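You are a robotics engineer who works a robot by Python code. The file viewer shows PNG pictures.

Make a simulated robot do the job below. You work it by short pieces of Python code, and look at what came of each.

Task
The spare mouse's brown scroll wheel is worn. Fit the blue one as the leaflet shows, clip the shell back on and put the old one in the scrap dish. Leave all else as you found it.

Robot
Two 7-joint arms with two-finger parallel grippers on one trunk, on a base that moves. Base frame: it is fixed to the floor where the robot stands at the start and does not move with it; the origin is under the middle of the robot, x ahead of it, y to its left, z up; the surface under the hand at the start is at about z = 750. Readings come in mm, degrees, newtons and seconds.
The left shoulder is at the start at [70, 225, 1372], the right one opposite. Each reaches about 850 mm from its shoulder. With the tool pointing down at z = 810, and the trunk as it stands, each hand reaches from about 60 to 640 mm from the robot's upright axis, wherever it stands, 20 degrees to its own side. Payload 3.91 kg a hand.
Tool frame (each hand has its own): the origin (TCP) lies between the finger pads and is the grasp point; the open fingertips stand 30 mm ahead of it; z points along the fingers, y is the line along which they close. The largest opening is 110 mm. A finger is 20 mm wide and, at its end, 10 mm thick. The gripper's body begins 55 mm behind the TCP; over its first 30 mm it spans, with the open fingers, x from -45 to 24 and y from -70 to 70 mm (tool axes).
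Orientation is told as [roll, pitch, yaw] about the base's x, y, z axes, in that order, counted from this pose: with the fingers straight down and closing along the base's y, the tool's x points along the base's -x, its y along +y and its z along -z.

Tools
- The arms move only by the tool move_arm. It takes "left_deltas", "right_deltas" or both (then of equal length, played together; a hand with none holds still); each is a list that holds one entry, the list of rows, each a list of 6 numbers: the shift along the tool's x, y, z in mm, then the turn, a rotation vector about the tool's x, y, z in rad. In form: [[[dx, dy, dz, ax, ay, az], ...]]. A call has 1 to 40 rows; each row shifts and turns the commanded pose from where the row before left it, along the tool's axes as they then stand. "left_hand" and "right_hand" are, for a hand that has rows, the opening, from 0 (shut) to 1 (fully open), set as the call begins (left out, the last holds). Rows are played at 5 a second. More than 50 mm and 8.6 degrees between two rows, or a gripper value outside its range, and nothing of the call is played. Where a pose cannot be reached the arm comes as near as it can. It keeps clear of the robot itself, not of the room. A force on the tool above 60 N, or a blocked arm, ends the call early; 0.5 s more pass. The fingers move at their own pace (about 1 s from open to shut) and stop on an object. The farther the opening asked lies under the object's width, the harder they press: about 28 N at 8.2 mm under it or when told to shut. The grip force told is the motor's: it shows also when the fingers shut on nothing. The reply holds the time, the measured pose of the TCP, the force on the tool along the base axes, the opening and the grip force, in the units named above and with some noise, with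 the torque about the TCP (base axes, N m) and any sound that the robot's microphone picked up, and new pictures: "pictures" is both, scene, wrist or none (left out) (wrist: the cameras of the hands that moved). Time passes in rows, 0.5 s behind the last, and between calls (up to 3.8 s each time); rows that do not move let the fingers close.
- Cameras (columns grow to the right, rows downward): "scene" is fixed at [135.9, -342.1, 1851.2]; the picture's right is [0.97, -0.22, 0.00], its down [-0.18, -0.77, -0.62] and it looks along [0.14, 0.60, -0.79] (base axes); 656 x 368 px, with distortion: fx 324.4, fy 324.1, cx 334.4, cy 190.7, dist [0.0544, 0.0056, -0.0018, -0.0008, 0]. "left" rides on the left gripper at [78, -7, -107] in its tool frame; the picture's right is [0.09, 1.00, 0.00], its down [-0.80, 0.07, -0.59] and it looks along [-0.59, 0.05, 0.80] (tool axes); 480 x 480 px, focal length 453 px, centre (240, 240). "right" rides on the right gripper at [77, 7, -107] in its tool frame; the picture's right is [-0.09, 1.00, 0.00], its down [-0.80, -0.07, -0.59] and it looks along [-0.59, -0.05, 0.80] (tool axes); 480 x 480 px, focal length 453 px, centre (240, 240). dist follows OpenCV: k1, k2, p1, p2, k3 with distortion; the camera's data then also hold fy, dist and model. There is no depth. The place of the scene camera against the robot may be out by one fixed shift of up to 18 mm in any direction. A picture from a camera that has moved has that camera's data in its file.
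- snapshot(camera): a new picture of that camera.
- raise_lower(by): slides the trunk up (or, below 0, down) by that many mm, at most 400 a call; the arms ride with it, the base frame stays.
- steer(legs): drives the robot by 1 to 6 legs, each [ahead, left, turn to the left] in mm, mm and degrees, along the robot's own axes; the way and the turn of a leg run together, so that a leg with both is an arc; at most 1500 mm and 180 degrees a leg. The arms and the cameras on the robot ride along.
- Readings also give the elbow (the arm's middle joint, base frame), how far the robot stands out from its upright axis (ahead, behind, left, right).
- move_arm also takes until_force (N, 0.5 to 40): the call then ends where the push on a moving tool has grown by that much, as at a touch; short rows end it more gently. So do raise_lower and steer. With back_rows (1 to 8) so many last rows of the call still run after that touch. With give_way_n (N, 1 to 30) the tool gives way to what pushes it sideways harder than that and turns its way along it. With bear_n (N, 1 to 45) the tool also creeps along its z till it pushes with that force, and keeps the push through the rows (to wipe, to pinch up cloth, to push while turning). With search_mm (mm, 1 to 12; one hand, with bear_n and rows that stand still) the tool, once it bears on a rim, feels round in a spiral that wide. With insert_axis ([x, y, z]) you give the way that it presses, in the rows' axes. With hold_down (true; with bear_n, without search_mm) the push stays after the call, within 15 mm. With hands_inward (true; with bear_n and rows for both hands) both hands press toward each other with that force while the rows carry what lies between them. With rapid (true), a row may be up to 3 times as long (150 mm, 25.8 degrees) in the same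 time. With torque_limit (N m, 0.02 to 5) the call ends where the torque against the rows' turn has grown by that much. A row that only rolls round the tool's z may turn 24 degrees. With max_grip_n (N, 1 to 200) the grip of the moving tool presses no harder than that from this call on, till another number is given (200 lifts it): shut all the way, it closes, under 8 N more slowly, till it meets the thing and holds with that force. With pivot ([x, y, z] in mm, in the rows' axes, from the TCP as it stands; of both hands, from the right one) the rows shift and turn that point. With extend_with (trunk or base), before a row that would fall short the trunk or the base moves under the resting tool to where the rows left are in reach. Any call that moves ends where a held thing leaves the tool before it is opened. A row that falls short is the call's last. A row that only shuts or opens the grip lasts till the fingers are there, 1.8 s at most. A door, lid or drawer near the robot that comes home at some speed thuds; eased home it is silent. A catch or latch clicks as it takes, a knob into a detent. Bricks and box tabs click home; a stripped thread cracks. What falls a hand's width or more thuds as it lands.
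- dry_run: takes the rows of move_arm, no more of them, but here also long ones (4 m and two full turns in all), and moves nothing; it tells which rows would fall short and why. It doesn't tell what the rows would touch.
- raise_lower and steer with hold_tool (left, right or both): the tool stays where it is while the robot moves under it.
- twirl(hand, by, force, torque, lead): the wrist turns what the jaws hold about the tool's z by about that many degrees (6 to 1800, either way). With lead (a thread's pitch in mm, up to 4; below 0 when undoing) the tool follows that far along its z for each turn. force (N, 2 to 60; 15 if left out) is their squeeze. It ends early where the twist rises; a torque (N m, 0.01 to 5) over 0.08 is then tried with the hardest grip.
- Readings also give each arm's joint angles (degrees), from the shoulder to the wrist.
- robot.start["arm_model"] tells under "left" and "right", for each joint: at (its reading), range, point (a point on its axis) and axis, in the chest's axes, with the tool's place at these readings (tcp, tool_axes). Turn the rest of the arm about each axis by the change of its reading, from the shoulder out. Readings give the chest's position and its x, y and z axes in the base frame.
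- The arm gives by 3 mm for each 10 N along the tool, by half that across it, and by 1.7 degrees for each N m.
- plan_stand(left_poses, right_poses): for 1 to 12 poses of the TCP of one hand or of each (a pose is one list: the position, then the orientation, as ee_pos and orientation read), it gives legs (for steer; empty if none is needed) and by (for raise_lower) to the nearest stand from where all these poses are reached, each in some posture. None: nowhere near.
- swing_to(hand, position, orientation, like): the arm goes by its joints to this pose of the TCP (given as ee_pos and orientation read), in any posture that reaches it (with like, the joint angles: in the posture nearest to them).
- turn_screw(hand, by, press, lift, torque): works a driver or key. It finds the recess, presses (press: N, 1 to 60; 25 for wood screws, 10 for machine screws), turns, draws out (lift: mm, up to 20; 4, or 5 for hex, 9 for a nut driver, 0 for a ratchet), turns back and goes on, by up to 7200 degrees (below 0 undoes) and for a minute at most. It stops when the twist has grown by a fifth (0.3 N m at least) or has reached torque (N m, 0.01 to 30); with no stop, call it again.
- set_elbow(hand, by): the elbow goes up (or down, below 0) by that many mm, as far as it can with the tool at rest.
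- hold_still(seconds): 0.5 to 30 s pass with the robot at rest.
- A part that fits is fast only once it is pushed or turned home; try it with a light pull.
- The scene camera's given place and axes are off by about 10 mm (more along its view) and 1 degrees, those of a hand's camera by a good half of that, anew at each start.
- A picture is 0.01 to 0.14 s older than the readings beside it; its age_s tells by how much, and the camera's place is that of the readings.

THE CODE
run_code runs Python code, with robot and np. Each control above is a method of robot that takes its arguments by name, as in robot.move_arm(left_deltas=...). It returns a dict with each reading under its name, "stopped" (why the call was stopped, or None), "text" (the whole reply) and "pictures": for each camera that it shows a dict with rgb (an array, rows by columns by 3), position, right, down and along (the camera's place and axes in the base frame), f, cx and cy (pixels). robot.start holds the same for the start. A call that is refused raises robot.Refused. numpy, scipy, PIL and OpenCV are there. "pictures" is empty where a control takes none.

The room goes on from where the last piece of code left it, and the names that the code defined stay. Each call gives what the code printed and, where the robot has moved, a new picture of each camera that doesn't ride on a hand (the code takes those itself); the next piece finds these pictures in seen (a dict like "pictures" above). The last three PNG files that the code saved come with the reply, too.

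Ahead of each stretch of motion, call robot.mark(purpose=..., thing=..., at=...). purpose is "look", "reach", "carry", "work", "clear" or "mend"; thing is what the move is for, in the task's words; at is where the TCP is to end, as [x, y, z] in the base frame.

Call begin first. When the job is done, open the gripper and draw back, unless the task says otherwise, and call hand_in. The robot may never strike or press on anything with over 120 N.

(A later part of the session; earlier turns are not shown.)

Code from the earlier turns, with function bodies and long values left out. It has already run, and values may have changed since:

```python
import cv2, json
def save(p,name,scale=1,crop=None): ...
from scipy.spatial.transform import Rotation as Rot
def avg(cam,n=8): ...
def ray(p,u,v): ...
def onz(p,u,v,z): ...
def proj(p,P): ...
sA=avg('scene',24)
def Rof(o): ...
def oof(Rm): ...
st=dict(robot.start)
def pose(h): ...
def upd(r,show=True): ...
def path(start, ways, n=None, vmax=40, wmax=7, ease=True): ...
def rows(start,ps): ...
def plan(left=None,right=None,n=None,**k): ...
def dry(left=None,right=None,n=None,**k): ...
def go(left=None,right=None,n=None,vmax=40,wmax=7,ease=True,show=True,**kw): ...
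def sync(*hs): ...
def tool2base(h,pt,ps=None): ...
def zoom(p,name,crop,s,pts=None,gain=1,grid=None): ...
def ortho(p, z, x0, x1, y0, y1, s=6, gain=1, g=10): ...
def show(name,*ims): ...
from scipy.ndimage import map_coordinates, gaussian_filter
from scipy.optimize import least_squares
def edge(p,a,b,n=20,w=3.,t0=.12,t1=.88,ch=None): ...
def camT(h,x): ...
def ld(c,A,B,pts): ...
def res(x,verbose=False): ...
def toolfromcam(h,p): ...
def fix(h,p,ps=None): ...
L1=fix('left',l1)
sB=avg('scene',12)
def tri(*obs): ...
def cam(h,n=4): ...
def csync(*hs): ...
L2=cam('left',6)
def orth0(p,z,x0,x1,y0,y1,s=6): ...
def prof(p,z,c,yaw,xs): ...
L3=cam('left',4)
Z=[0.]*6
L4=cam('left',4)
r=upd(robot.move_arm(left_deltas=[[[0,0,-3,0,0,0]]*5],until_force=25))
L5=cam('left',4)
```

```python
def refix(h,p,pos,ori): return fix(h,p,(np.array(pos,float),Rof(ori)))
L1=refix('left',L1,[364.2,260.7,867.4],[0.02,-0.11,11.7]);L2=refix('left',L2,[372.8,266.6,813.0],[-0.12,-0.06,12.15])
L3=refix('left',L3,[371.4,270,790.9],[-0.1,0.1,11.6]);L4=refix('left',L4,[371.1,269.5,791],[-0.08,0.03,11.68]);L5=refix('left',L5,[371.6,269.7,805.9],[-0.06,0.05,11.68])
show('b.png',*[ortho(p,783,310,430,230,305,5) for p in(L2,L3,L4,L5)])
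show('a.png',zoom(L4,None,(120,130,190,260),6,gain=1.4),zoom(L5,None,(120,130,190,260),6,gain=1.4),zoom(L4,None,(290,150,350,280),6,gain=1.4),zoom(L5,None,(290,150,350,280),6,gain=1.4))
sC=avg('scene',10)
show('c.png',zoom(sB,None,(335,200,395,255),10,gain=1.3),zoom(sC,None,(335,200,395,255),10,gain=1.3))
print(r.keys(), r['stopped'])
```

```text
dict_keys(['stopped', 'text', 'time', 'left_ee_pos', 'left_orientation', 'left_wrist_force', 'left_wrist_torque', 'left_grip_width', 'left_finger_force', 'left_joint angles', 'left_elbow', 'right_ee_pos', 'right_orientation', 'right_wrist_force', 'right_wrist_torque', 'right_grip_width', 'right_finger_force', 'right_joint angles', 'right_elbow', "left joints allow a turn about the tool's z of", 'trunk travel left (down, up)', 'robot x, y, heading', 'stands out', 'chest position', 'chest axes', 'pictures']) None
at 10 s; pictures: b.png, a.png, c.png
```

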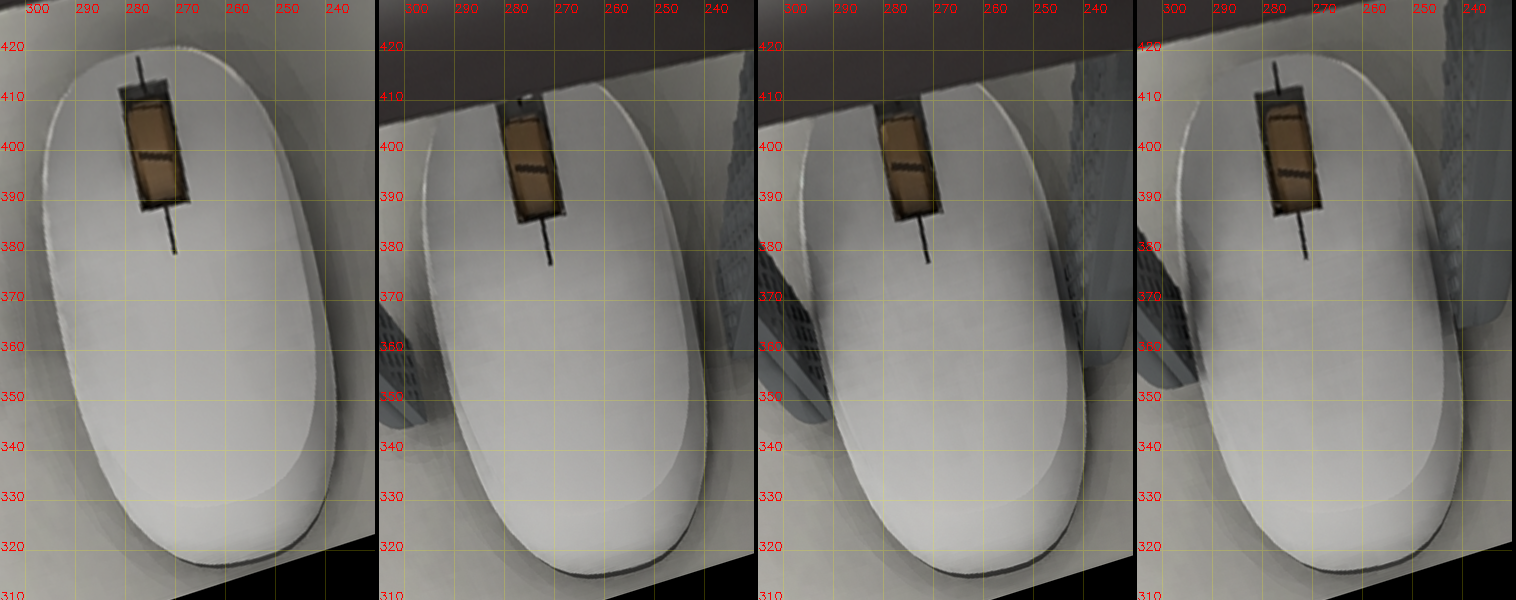

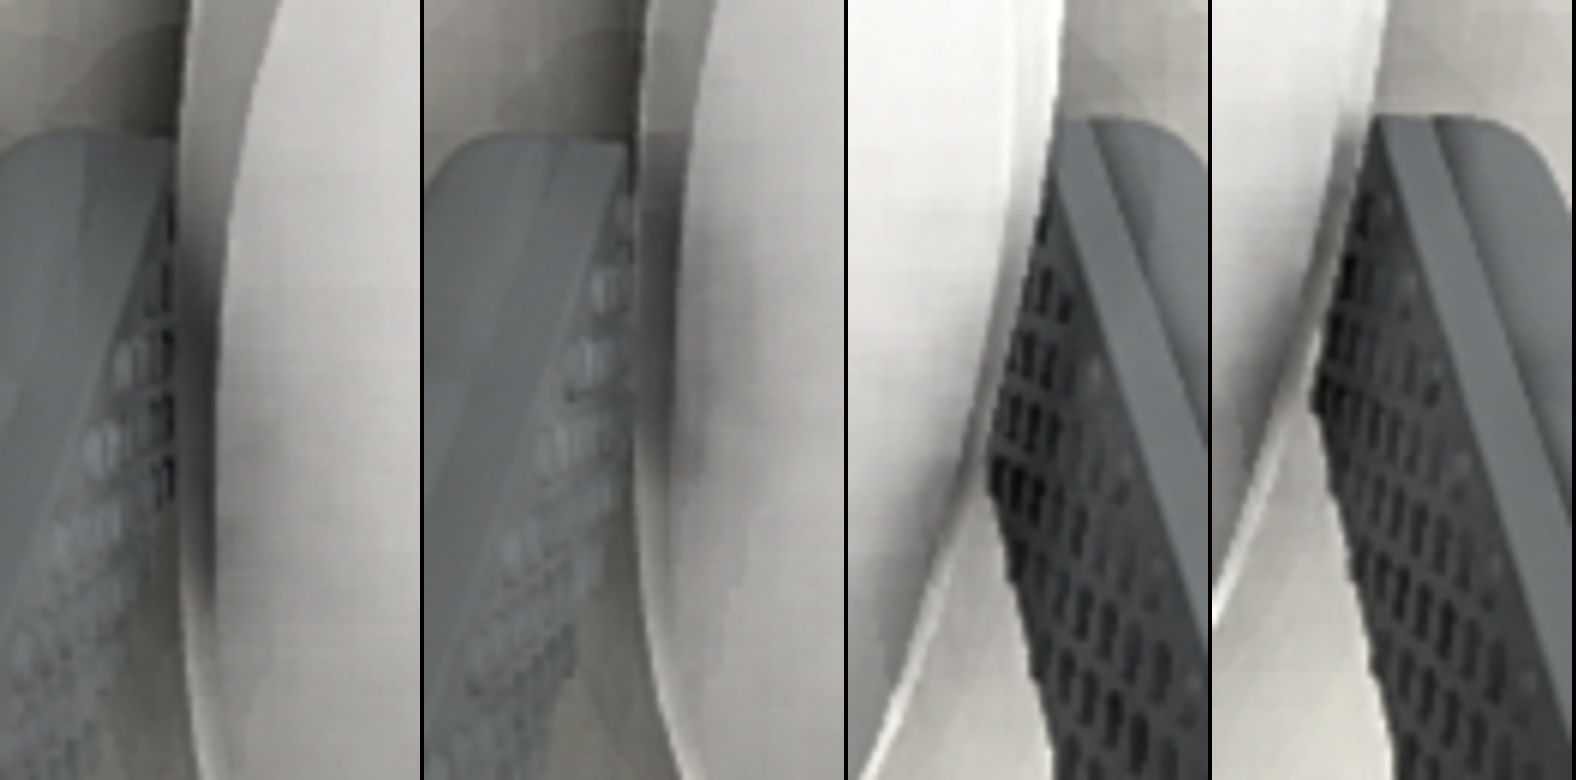

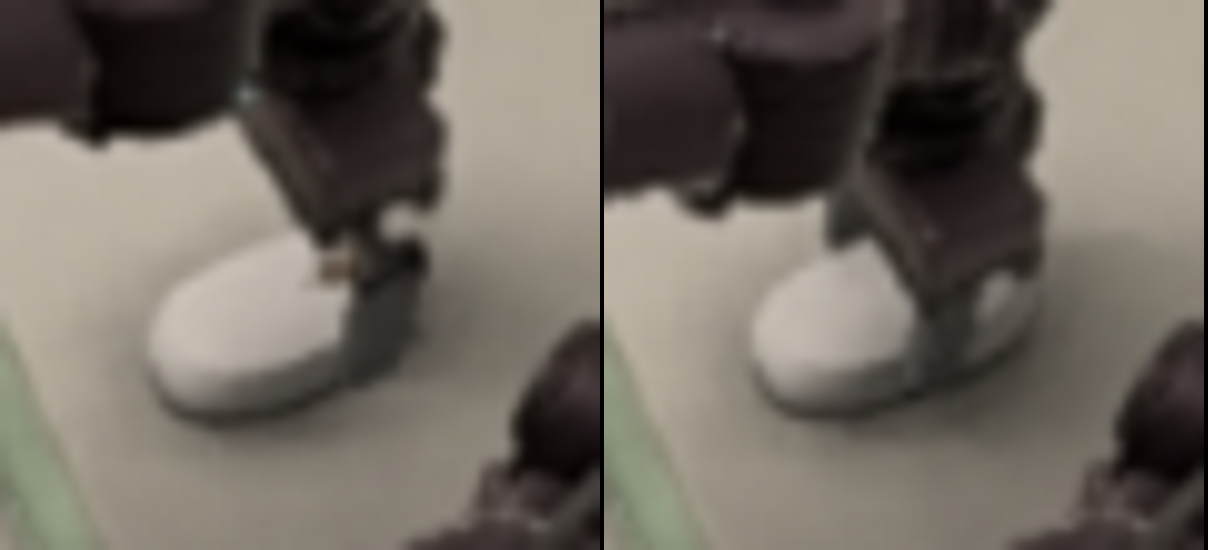

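```python
def brief(r,hs=('left',)):
    keys=('time',)+tuple(h+k for h in hs for k in('_ee_pos','_orientation','_wrist_force','_wrist_torque','_grip_width','_finger_force','_mean'))
    skip=('left_','right_','left joints','right joints','trunk travel','robot x','stands out','chest ')
    for l in r['text'].split('\n'):
        if l.startswith(keys) or not l.startswith(skip): print(l)
def cam(h,n=4):
    p=avg(h,n); return fix(h,p,pose(h))
r=upd(robot.hold_still(seconds=1.0),False); brief(r)
L6=cam('left',4)
show('a.png',zoom(L4,None,(195,225,260,315),7,gain=1.4),zoom(L5,None,(200,205,265,300),7,gain=1.4),zoom(L6,None,(200,205,265,300),7,gain=1.4))
show('b.png',zoom(L4,None,(160,0,330,80),4,gain=1.4),zoom(L6,None,(160,0,330,80),4,gain=1.4))
```

```text
time: 11.1
left_ee_pos: [371.6, 269.7, 805.8]
left_orientation: [0.0, 0.1, 11.7]
left_wrist_force: [-0.9, 0.7, -0.8]
left_mean force: [-0.06, -0.01, -0.65]
left_wrist_torque: [0.02, 0.02, -0.02]
left_grip_width: 54.7
left_finger_force: 15.5
at 11 s; pictures: scene, a.png, b.png
```

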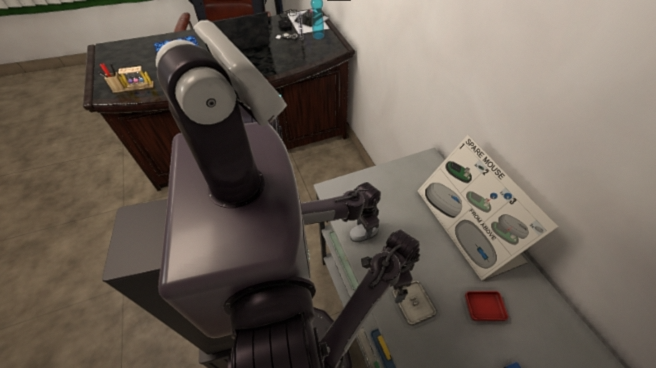

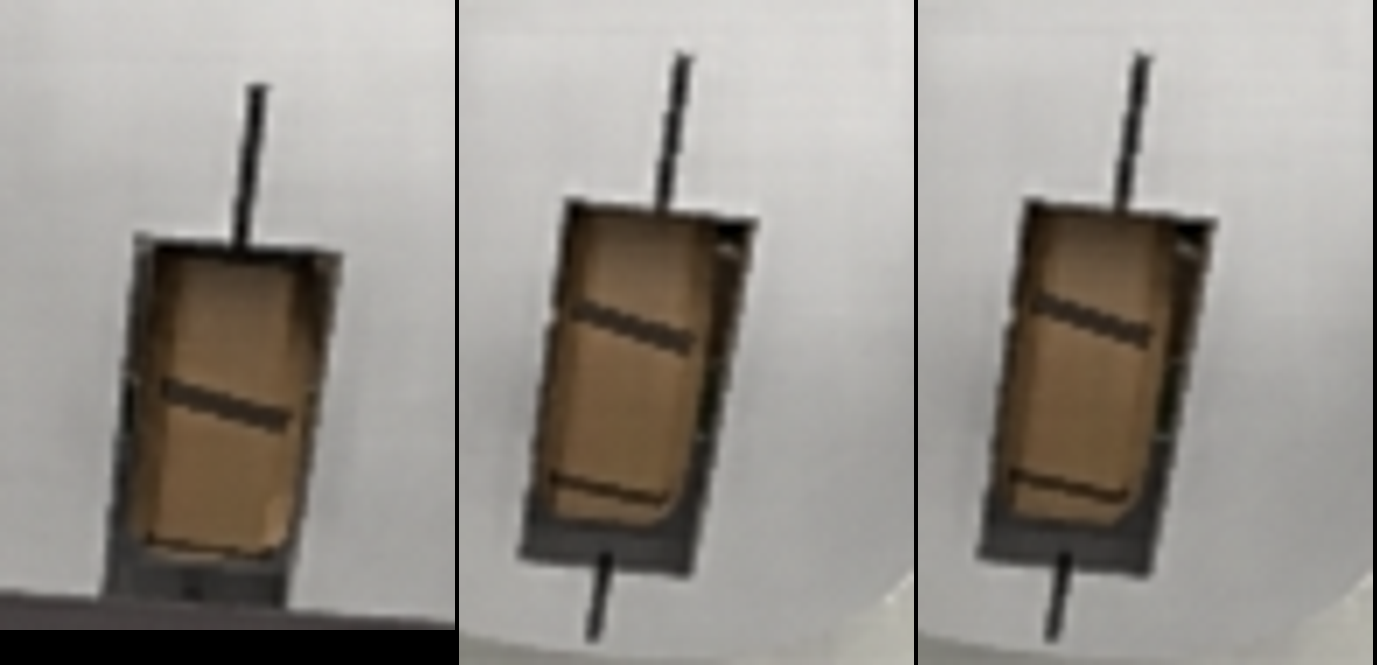

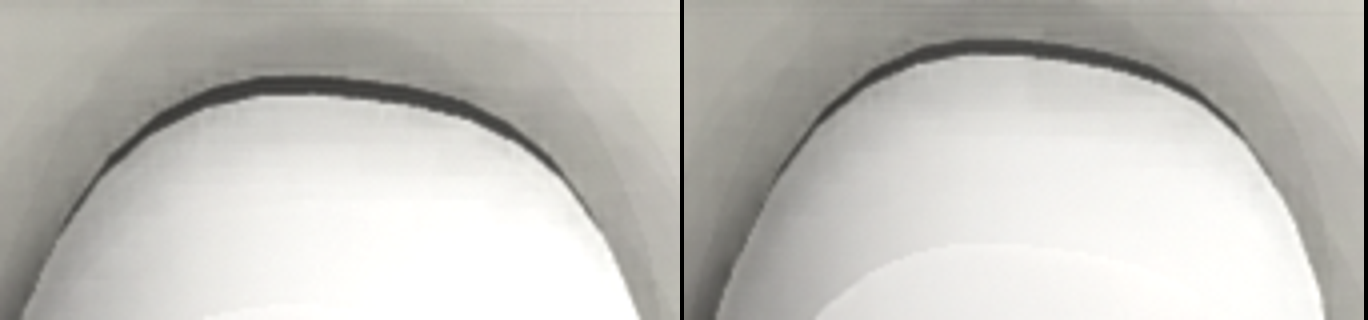

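```python
r=upd(robot.move_arm(left_deltas=[[[0,0,-2.5,0,0,0]]*4+[Z]*3],until_force=12),False); brief(r)
L7=cam('left',4); sD=avg('scene',8)
show('a.png',zoom(L6,None,(80,0,400,320),2),zoom(L7,None,(80,0,400,320),2))
show('c.png',zoom(sC,None,(335,200,395,255),10,gain=1.3),zoom(sD,None,(335,200,395,255),10,gain=1.3))
```

```text
time: 12.7
left_ee_pos: [371.7, 269.3, 816.9]
left_orientation: [0.0, 0.1, 11.7]
left_wrist_force: [-0.1, 0.9, -0.3]
left_mean force: [-0.07, -0.03, -0.86]
left_wrist_torque: [-0.02, 0.02, 0.03]
left_grip_width: 54.7
left_finger_force: 15.2
at 13 s; pictures: scene, a.png, c.png
```

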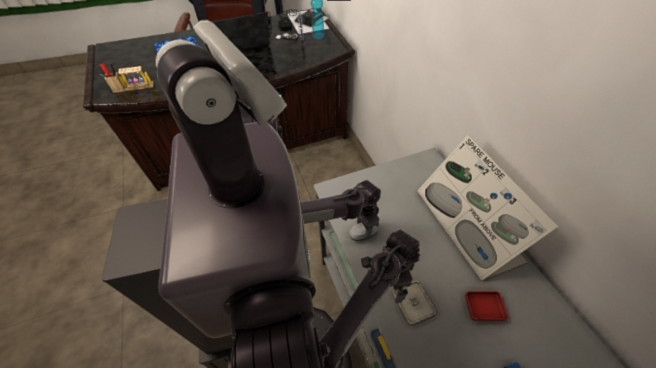

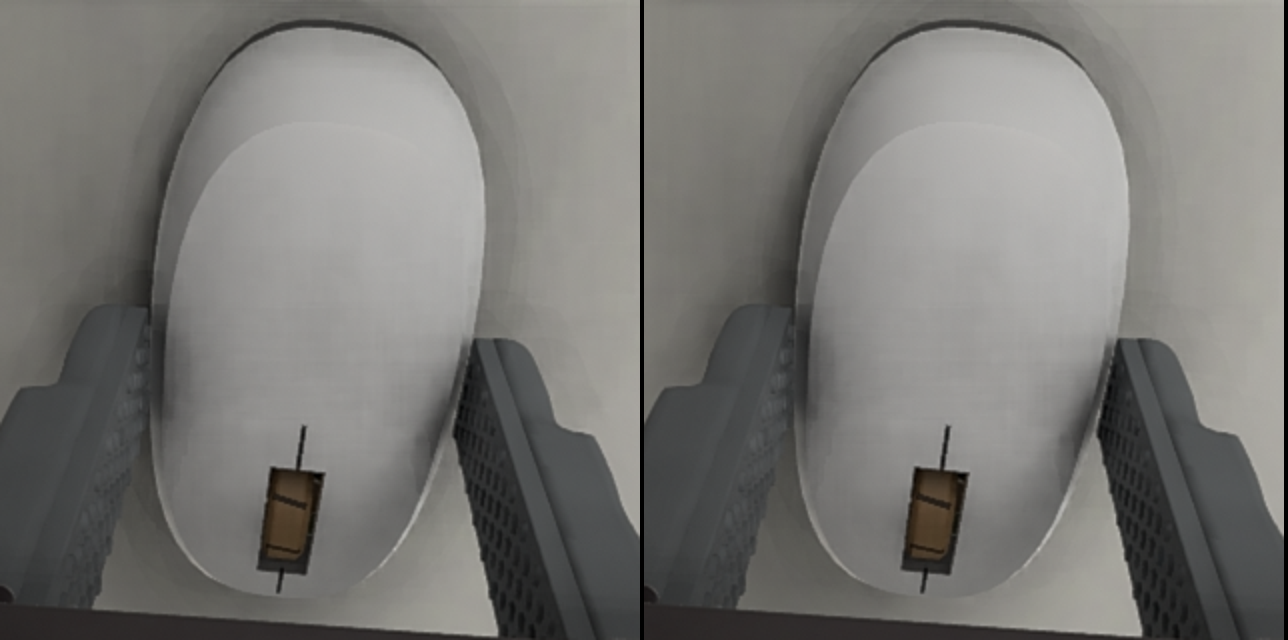

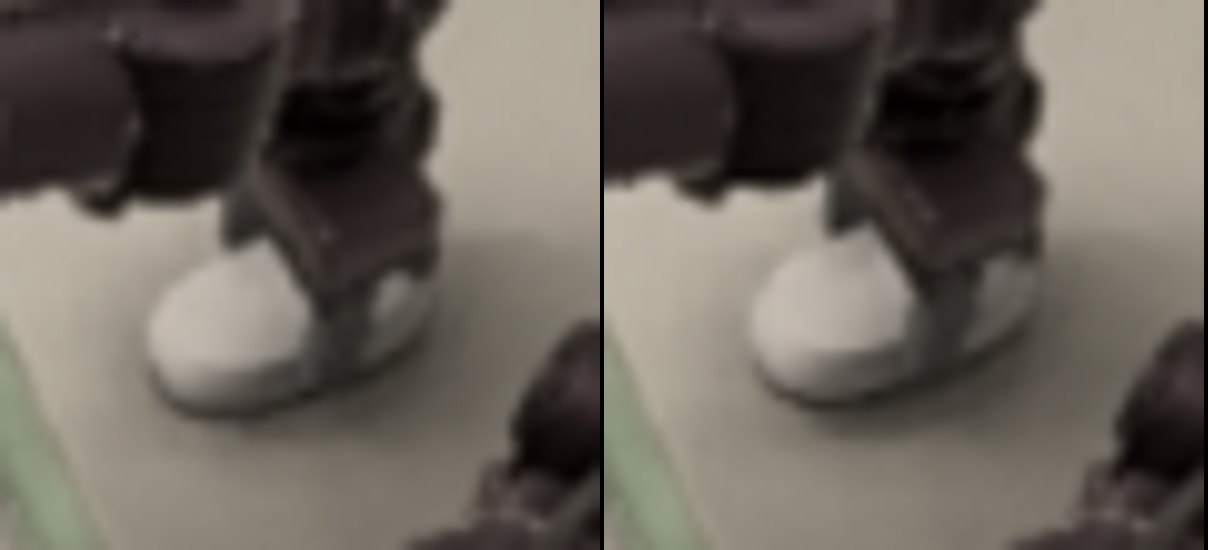

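```python
print({k:v for k,v in st.items() if k not in('pictures','arm_model','text')})
rB=cam('right',4)
r=robot.snapshot(camera='scene')
zoom(sA,'a.png',(440,140,530,215),14,gain=1.3);
```

```text
{'stopped': None, 'time': 12.7, 'left_ee_pos': [371.7, 269.3, 816.9], 'left_orientation': [0.0, 0.1, 11.7], 'left_wrist_force': [-0.1, 0.9, -0.3], 'left_wrist_torque': [-0.02, 0.02, 0.03], 'left_grip_width': 54.7, 'left_finger_force': 15.2, 'left_joint angles': [-12.3, -4.6, 5.9, 95.1, 23.0, -81.7, -17.8], 'left_elbow': [28.4, 202.7, 1075.5], 'right_ee_pos': [375.1, 15.5, 917.9], 'right_orientation': [-0.2, 0.2, 0.0], 'right_wrist_force': [0.2, -0.5, 0.1], 'right_wrist_torque': [0.03, -0.04, 0.03], 'right_grip_width': 110.0, 'right_finger_force': 0.1, 'right_joint angles': [1.5, -0.5, -39.4, 97.5, 3.1, -99.0, 36.4], 'right_elbow': [94.8, -206.5, 1073.9], 'trunk travel left (down, up)': [-867.0, 73.0], 'robot x, y, heading': [2.5, -2.7, 0.1], 'stands out': [427.0, 265.0, 330.0, 289.0], 'chest position': [3.3, 1.1, 1372.0], 'chest axes': [[1.0, 0.0, -0.0024], [0.0, 1.0, -0.0008], [0.0024, 0.0008, 1.0]], "left joints allow a turn about the tool's z of": [290.0, -50.0], 'left_mean force': [-0.07, -0.03, -0.86], 'right_mean force': [-0.02, -0.07, -0.39]}
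at 13 s; pictures: a.png
```

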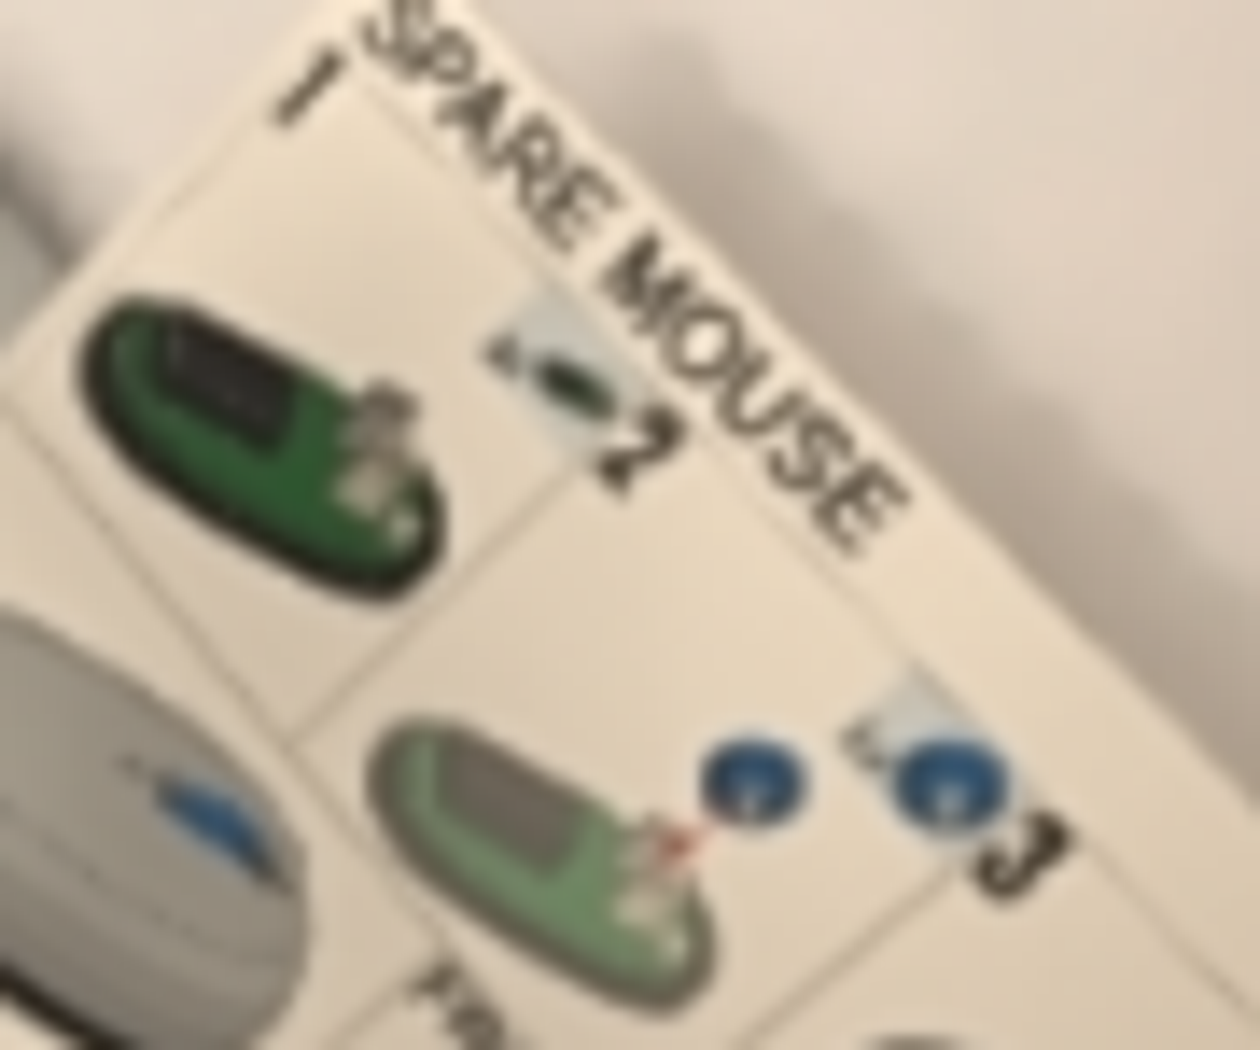

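```python
robot.mark(purpose='mend',thing="the mouse's shell",at=[372,269,791])
r=upd(robot.move_arm(left_deltas=[[[0,0,3,0,0,0]]*3+[[0,0,1.5,0,0,0]]*6],until_force=3),False); brief(r)
L8=cam('left',4)
show('a.png',zoom(L7,None,(80,0,400,320),2),zoom(L8,None,(80,0,400,320),2))
```

```text
time: 14.6
left_ee_pos: [371.0, 270.3, 806.1]
left_orientation: [0.0, 0.0, 11.7]
left_wrist_force: [-0.6, -0.2, -0.9]
left_wrist_torque: [0.0, 0.0, 0.02]
left_grip_width: 54.7
left_finger_force: 15.7
stopped in row 7 (left hand): the force on the tool changed by as much as was asked; the commanded pose now lies on the row's line, as far along as the tool got
at 15 s; pictures: scene, a.png
```

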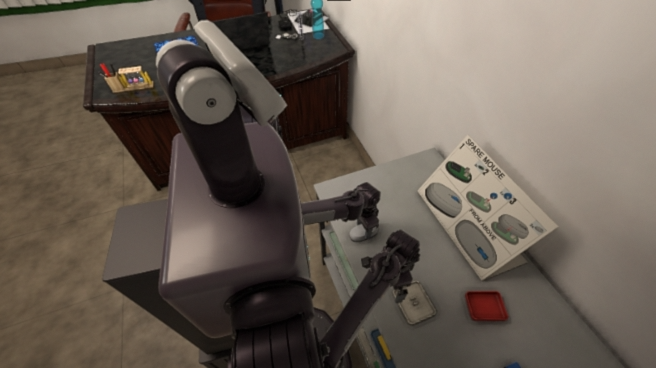

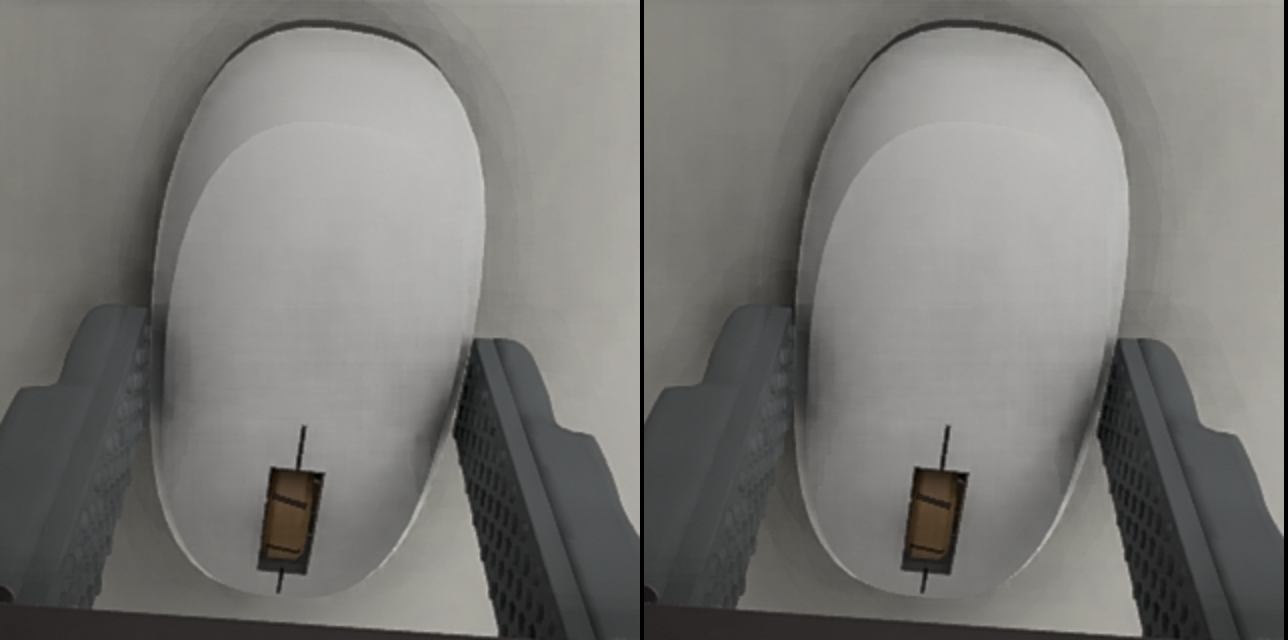

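```python
r=upd(robot.move_arm(left_deltas=[[[0,0,0.8,0,0,0],Z,Z,[0,0,3,0,0,0],[0,0,5,0,0,0],[0,0,4.5,0,0,0],[0,0,2,0,0,0]]],left_hand=0.6,max_grip_n=200),False); brief(r)
L9=cam('left',3)
r=upd(robot.move_arm(left_deltas=[[Z]*3],left_hand=0.0),False); brief(r)
L10=cam('left',3)
show('a.png',zoom(L9,None,(80,0,400,320),2),zoom(L10,None,(80,0,400,320),2))
```

```text
time: 16.7
left_ee_pos: [370.3, 269.3, 788.4]
left_orientation: [-0.1, 0.1, 11.7]
left_wrist_force: [-0.3, 0.8, 0.2]
left_wrist_torque: [0.0, 0.0, 0.02]
left_grip_width: 65.9
left_finger_force: 0.0
time: 17.6
left_ee_pos: [370.5, 269.6, 788.6]
left_orientation: [-0.1, 0.2, 11.7]
left_wrist_force: [0.1, 0.4, 2.4]
left_mean force: [0.12, 0.16, 0.3]
left_wrist_torque: [0.01, 0.0, 0.01]
left_grip_width: 57.4
left_finger_force: 27.7
at 18 s; pictures: scene, a.png
```

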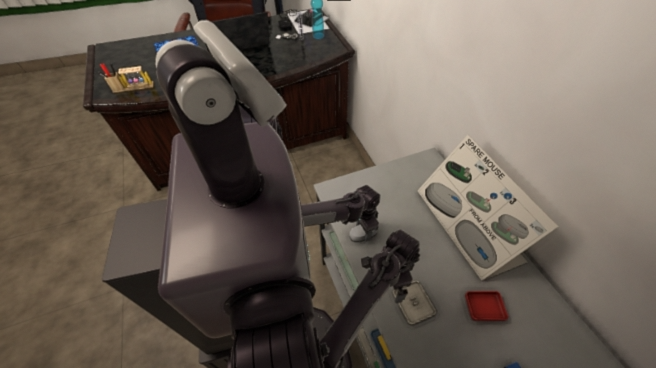

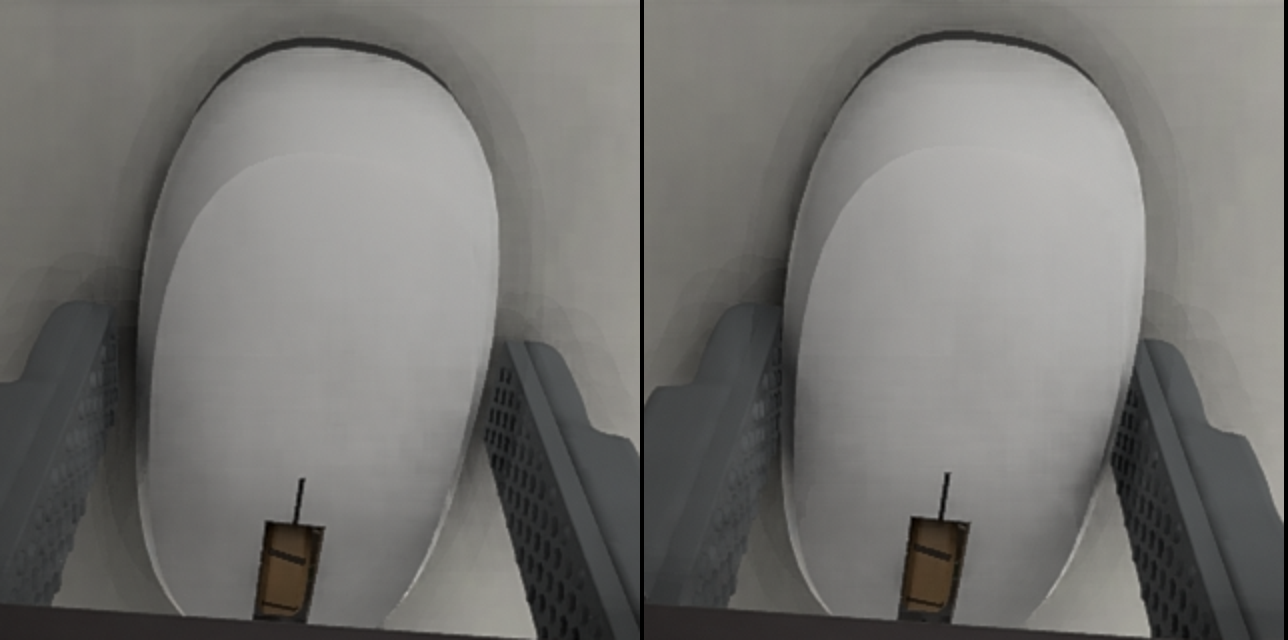

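```python
robot.mark(purpose='work',thing="the mouse's shell",at=[371,269,804])
r=upd(robot.move_arm(left_deltas=[[[0,0,-2,0,0,0],[0,0,-4,0,0,0],[0,0,-5,0,0,0],[0,0,-4,0,0,0]]]),False); brief(r)
L11=cam('left',3)
show('a.png',zoom(L10,None,(80,0,400,320),2),zoom(L11,None,(80,0,400,320),2))
```

```text
time: 18.8
left_ee_pos: [371.8, 268.8, 805.2]
left_orientation: [-0.2, 0.2, 11.8]
left_wrist_force: [-0.2, -0.1, -0.9]
left_wrist_torque: [0.02, 0.0, 0.05]
left_grip_width: 57.4
left_finger_force: 27.7
at 19 s; pictures: scene, a.png
```

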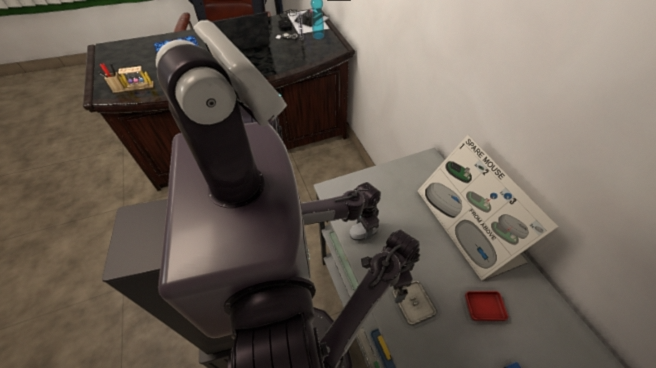

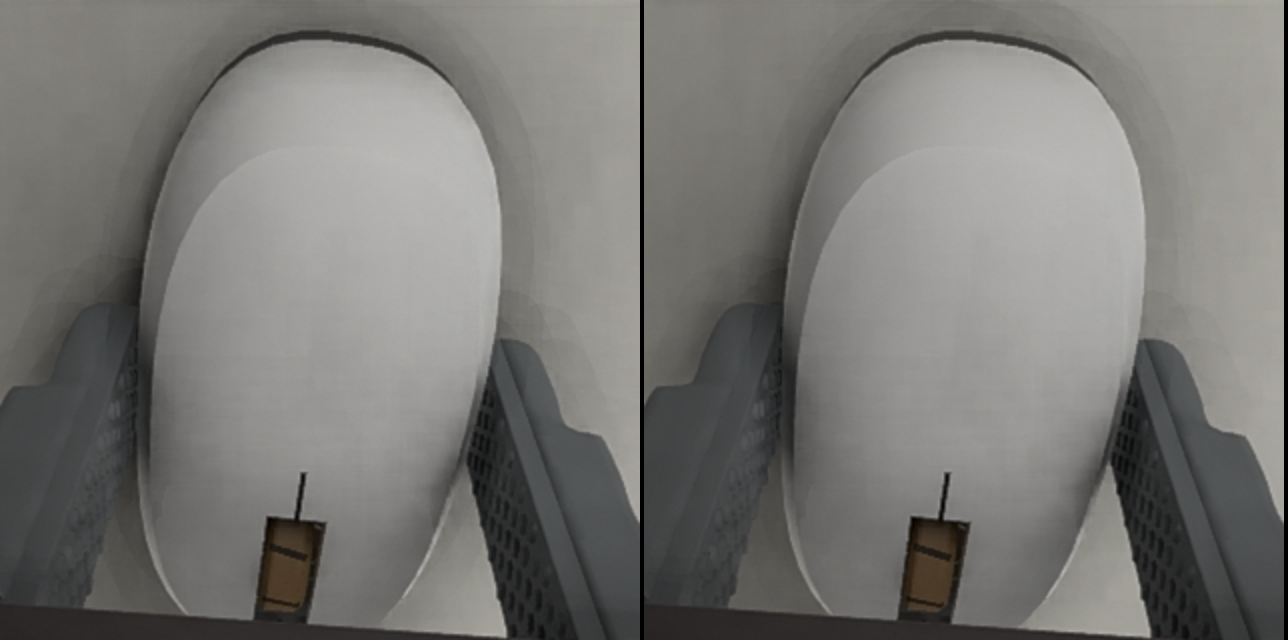

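```python
AM=robot.start['arm_model']
def fk(h,q,chest=None):
    m=AM[h]; T=np.eye(4); pts=[]
    for a,p0,ax,qq in zip(m['at'],m['point'],m['axis'],q):
        pts.append((T@np.r_[p0,1])[:3])
        Rm=Rot.from_rotvec(np.array(ax)/np.linalg.norm(ax)*np.radians(qq-a)).as_matrix(); M=np.eye(4); M[:3,:3]=Rm; M[:3,3]=np.array(p0)-Rm@np.array(p0); T=T@M
    C=np.array(st['chest axes']).T; c=np.array(st['chest position'] if chest is None else chest)
    return c+C@(T@np.r_[m['tcp'],1])[:3], C@T[:3,:3]@np.array(m['tool_axes']).T, [c+C@p for p in pts]
def ik(h,P,Rm,q0=None,chest=None):
    q0=np.array(st[h+'_joint angles'] if q0 is None else q0,float); rg=np.array(AM[h]['range'])
    def e(q):
        p,Q,_=fk(h,q,chest); return np.r_[p-P,300*Rot.from_matrix(Q@Rm.T).as_rotvec(),0.02*(q-q0)]
    s=least_squares(e,np.clip(q0,rg[:,0]+2.1,rg[:,1]-2.1),bounds=(rg[:,0]+2,rg[:,1]-2)); return s.x.round(),np.linalg.norm(s.fun[:6]).round(1),fk(h,s.x,chest)[2][3].round()
for h in('left','right'): print(fk(h,st[h+'_joint angles'])[0].round(1),st[h+'_ee_pos'])
sync()
for psi in(-90,-100,-110):
    M=np.array([385,160,885.]); u=np.array([np.cos(np.radians(psi)),np.sin(np.radians(psi)),0])
    print(psi,'L',ik('left',M+[0,0,38.5],Rof([0,0,psi])),ik('left',M+[0,0,80],Rof([0,0,psi])))
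    print('  R',ik('right',M+20*u-[0,0,5.5],Rof([0,-90,psi+180])),ik('right',M+110*u-[0,0,5.5],Rof([0,-90,psi+180])))
psi=-100; u=np.array([np.cos(np.radians(psi)),np.sin(np.radians(psi)),0])
dry(left=[(M+[0,0,38.5],[0,0,psi])],right=[(M+110*u-[0,0,5.5],[0,-90,psi+180])])
dry(left=[(M+[0,0,38.5],[0,0,psi])],right=[(M+110*u-[0,0,5.5],[0,-90,psi+180]),(M+20*u-[0,0,5.5],[0,-90,psi+180])]);
```

```text
[369.2 268.3 806.9] [371.8, 268.8, 805.2]
[372.8  14.3 919.2] [375.1, 15.5, 917.9]
-90 L (array([ -11.,   -1.,   -6.,  110.,  -15., -100.,  -69.]), np.float64(0.0), array([  33.,  215., 1074.])) (array([ -10.,   -2.,   -7.,  116.,  -13., -107.,  -72.]), np.float64(0.0), array([  39.,  209., 1074.]))
  R (array([ 29.,  11., -77.,  51., -20.,  49.,  16.]), np.float64(0.0), array([ 217., -262., 1113.])) (array([ 28.,  23., -75.,  59., -23.,  53.,  15.]), np.float64(0.0), array([ 206., -327., 1123.]))
-100 L (array([ -11.,   -2.,   -5.,  110.,  -19., -100.,  -77.]), np.float64(0.0), array([  33.,  211., 1074.])) (array([ -10.,   -4.,   -5.,  115.,  -16., -107.,  -80.]), np.float64(0.0), array([  39.,  203., 1074.]))
  R (array([ 19.,  13., -66.,  58., -18.,  40.,  11.]), np.float64(0.0), array([ 173., -273., 1094.])) (array([ 14.,  26., -62.,  68., -22.,  43.,  10.]), np.float64(0.0), array([ 147., -339., 1105.]))
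-110 L (array([ -11.,   -3.,   -4.,  110.,  -23., -100.,  -84.]), np.float64(0.0), array([  34.,  206., 1074.])) (array([ -10.,   -5.,   -4.,  115.,  -19., -107.,  -88.]), np.float64(0.0), array([  39.,  198., 1074.]))
  R (array([ 11.,  13., -62.,  64., -10.,  34.,  10.]), np.float64(0.0), array([ 135., -275., 1083.])) (array([  4.,  26., -58.,  76., -12.,  37.,  10.]), np.float64(0.0), array([  99., -342., 1096.]))
every row is in reach
every row is in reach
at 19 s; pictures: scene
```

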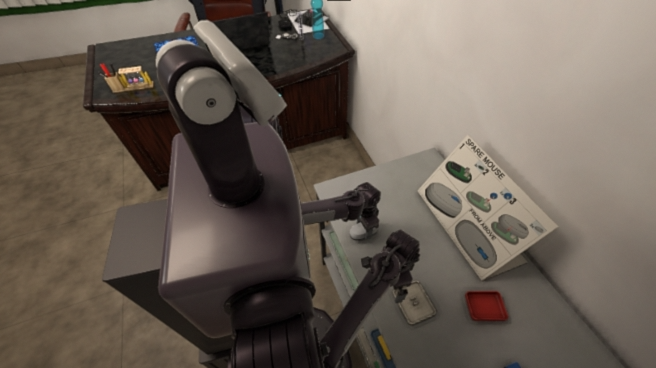

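```python
robot.mark(purpose='reach',thing="the mouse's base",at=list(map(float,(M+20*u-[0,0,5.5]).round())))
r=go(left=[([374,255,850],[0,0,-8]),(M+[0,0,38.5],[0,0,psi])],right=[(M+110*u-[0,0,5.5],[0,-90,psi+180])],right_hand=0.75,show=False); brief(r,('left','right'))
R1=cam('right',5); L12=cam('left',3)
save(R1,'r.png',2.5); save(L12,'l.png',2)
```

```text
time: 24.4
left_ee_pos: [382.9, 160.5, 922.5]
left_orientation: [0.4, 0.1, -99.9]
left_wrist_force: [0.1, -0.2, -0.1]
left_wrist_torque: [-0.01, 0.0, 0.0]
left_grip_width: 57.4
left_finger_force: 28.0
right_ee_pos: [364.4, 51.5, 881.9]
right_orientation: [-170.0, -89.5, -110.1]
right_wrist_force: [0.6, -0.2, 0.1]
right_wrist_torque: [-0.02, 0.0, -0.02]
right_grip_width: 83.1
right_finger_force: 0.0
at 24 s; pictures: scene, r.png, l.png
```

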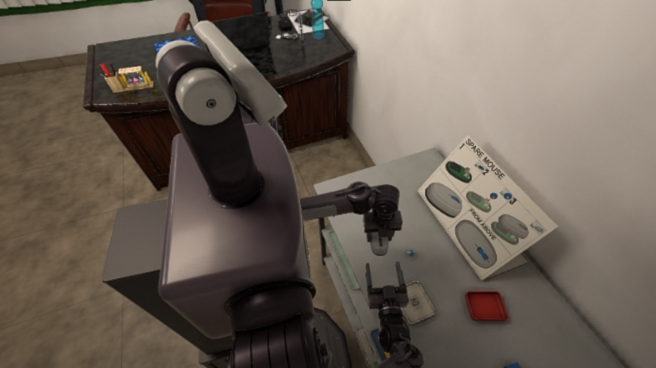

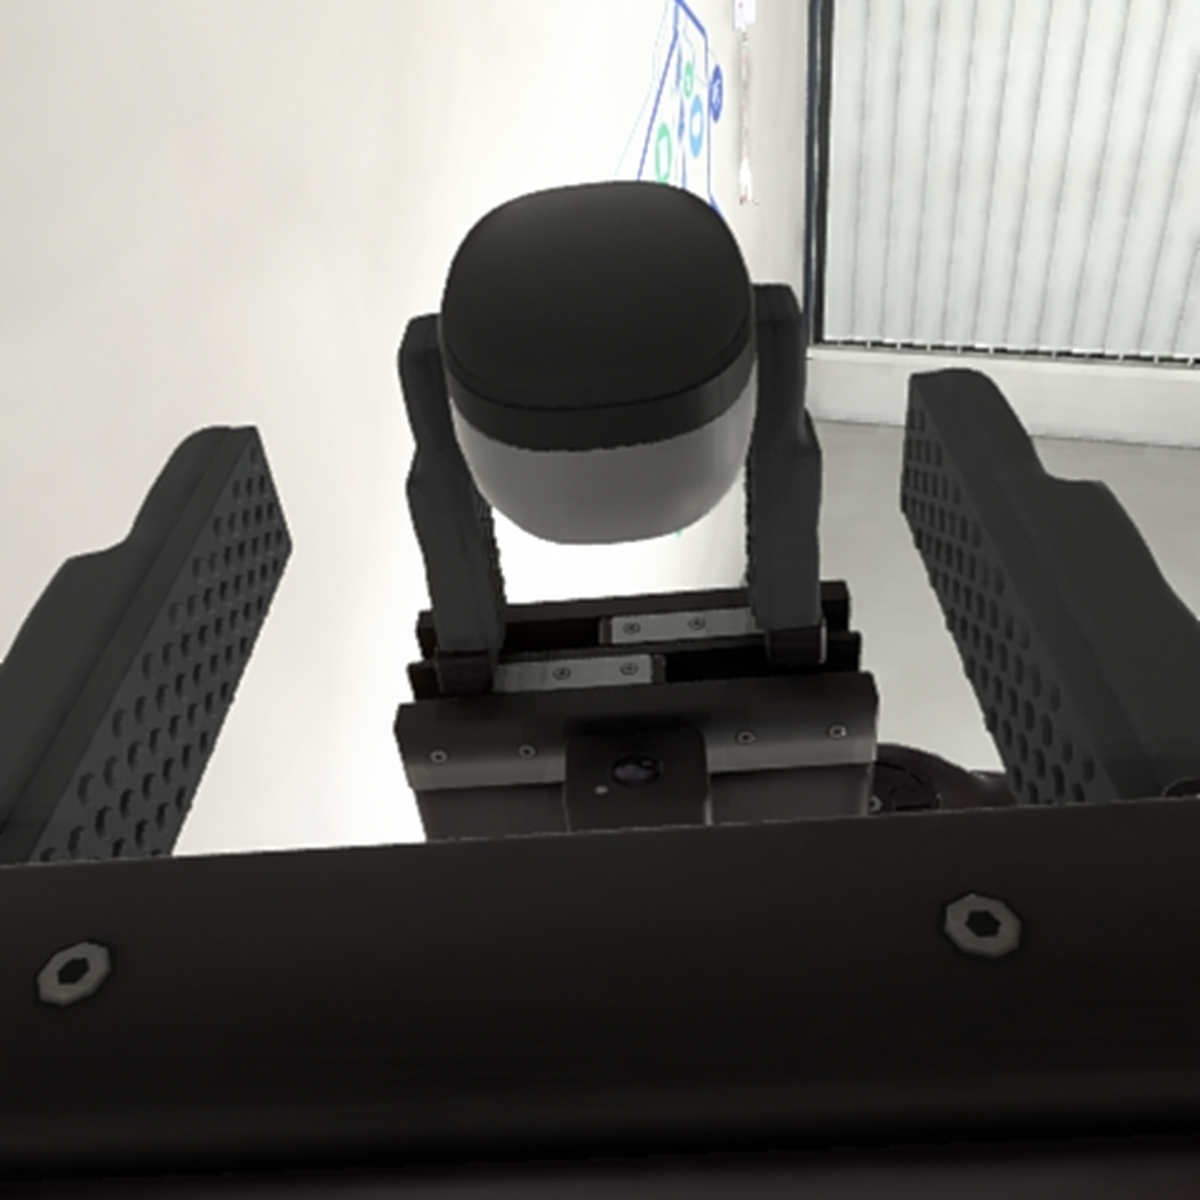

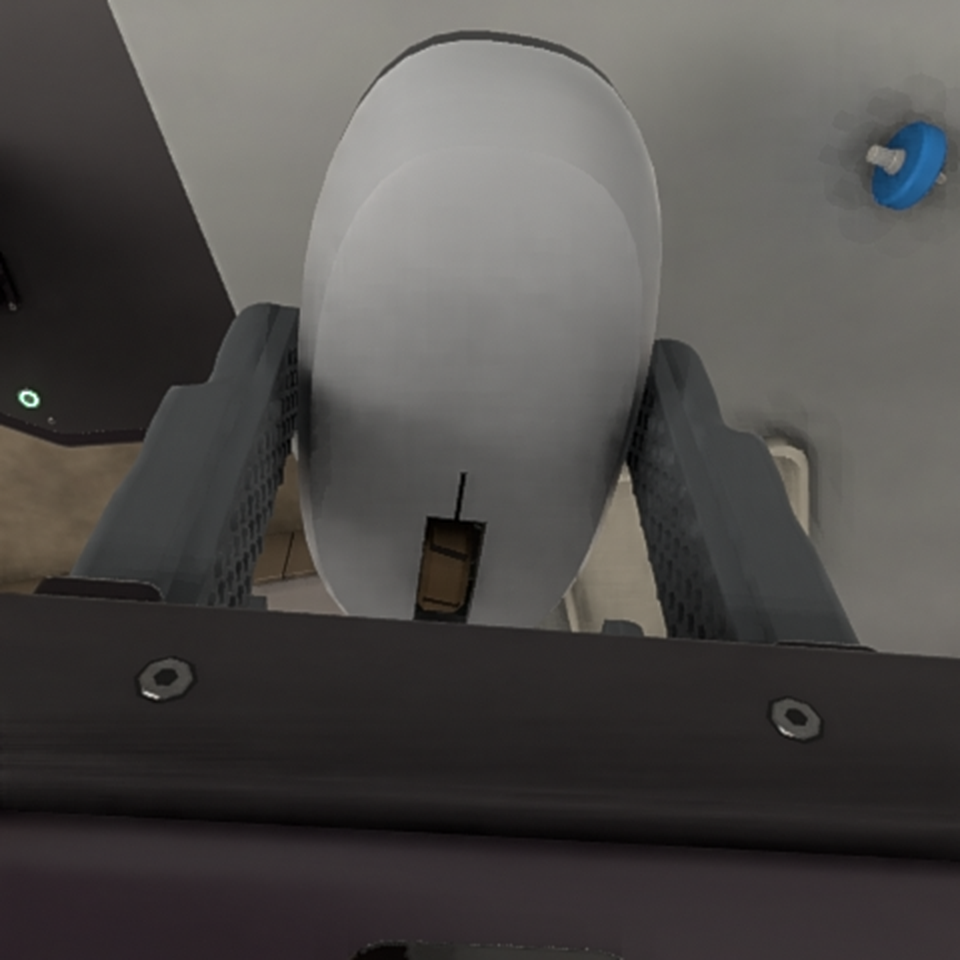

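```python
PL=pose('left'); PR=pose('right')
w=57.4/2
ft=np.array([[sx*9.55,sy*(w+d),30] for sx in(1,-1) for sy in(-1,1) for d in (0,10)])
scr=np.array([[23.48,24.62,-63.16],[23.48,-24.62,-63.16]])
g=dict(R1); g['rgb']=255*(R1['rgb']/255)**0.55
zoom(g,'a.png',(150,60,340,230),7,proj(R1,tool2base('left',ft)),grid=10);
zoom(L12,'b.png',(420,45,480,120),14,gain=1.4,grid=10);
zoom(g,'c.png',(150,220,360,340),6,grid=10);
```

```text
at 24 s; pictures: a.png, b.png, c.png
```

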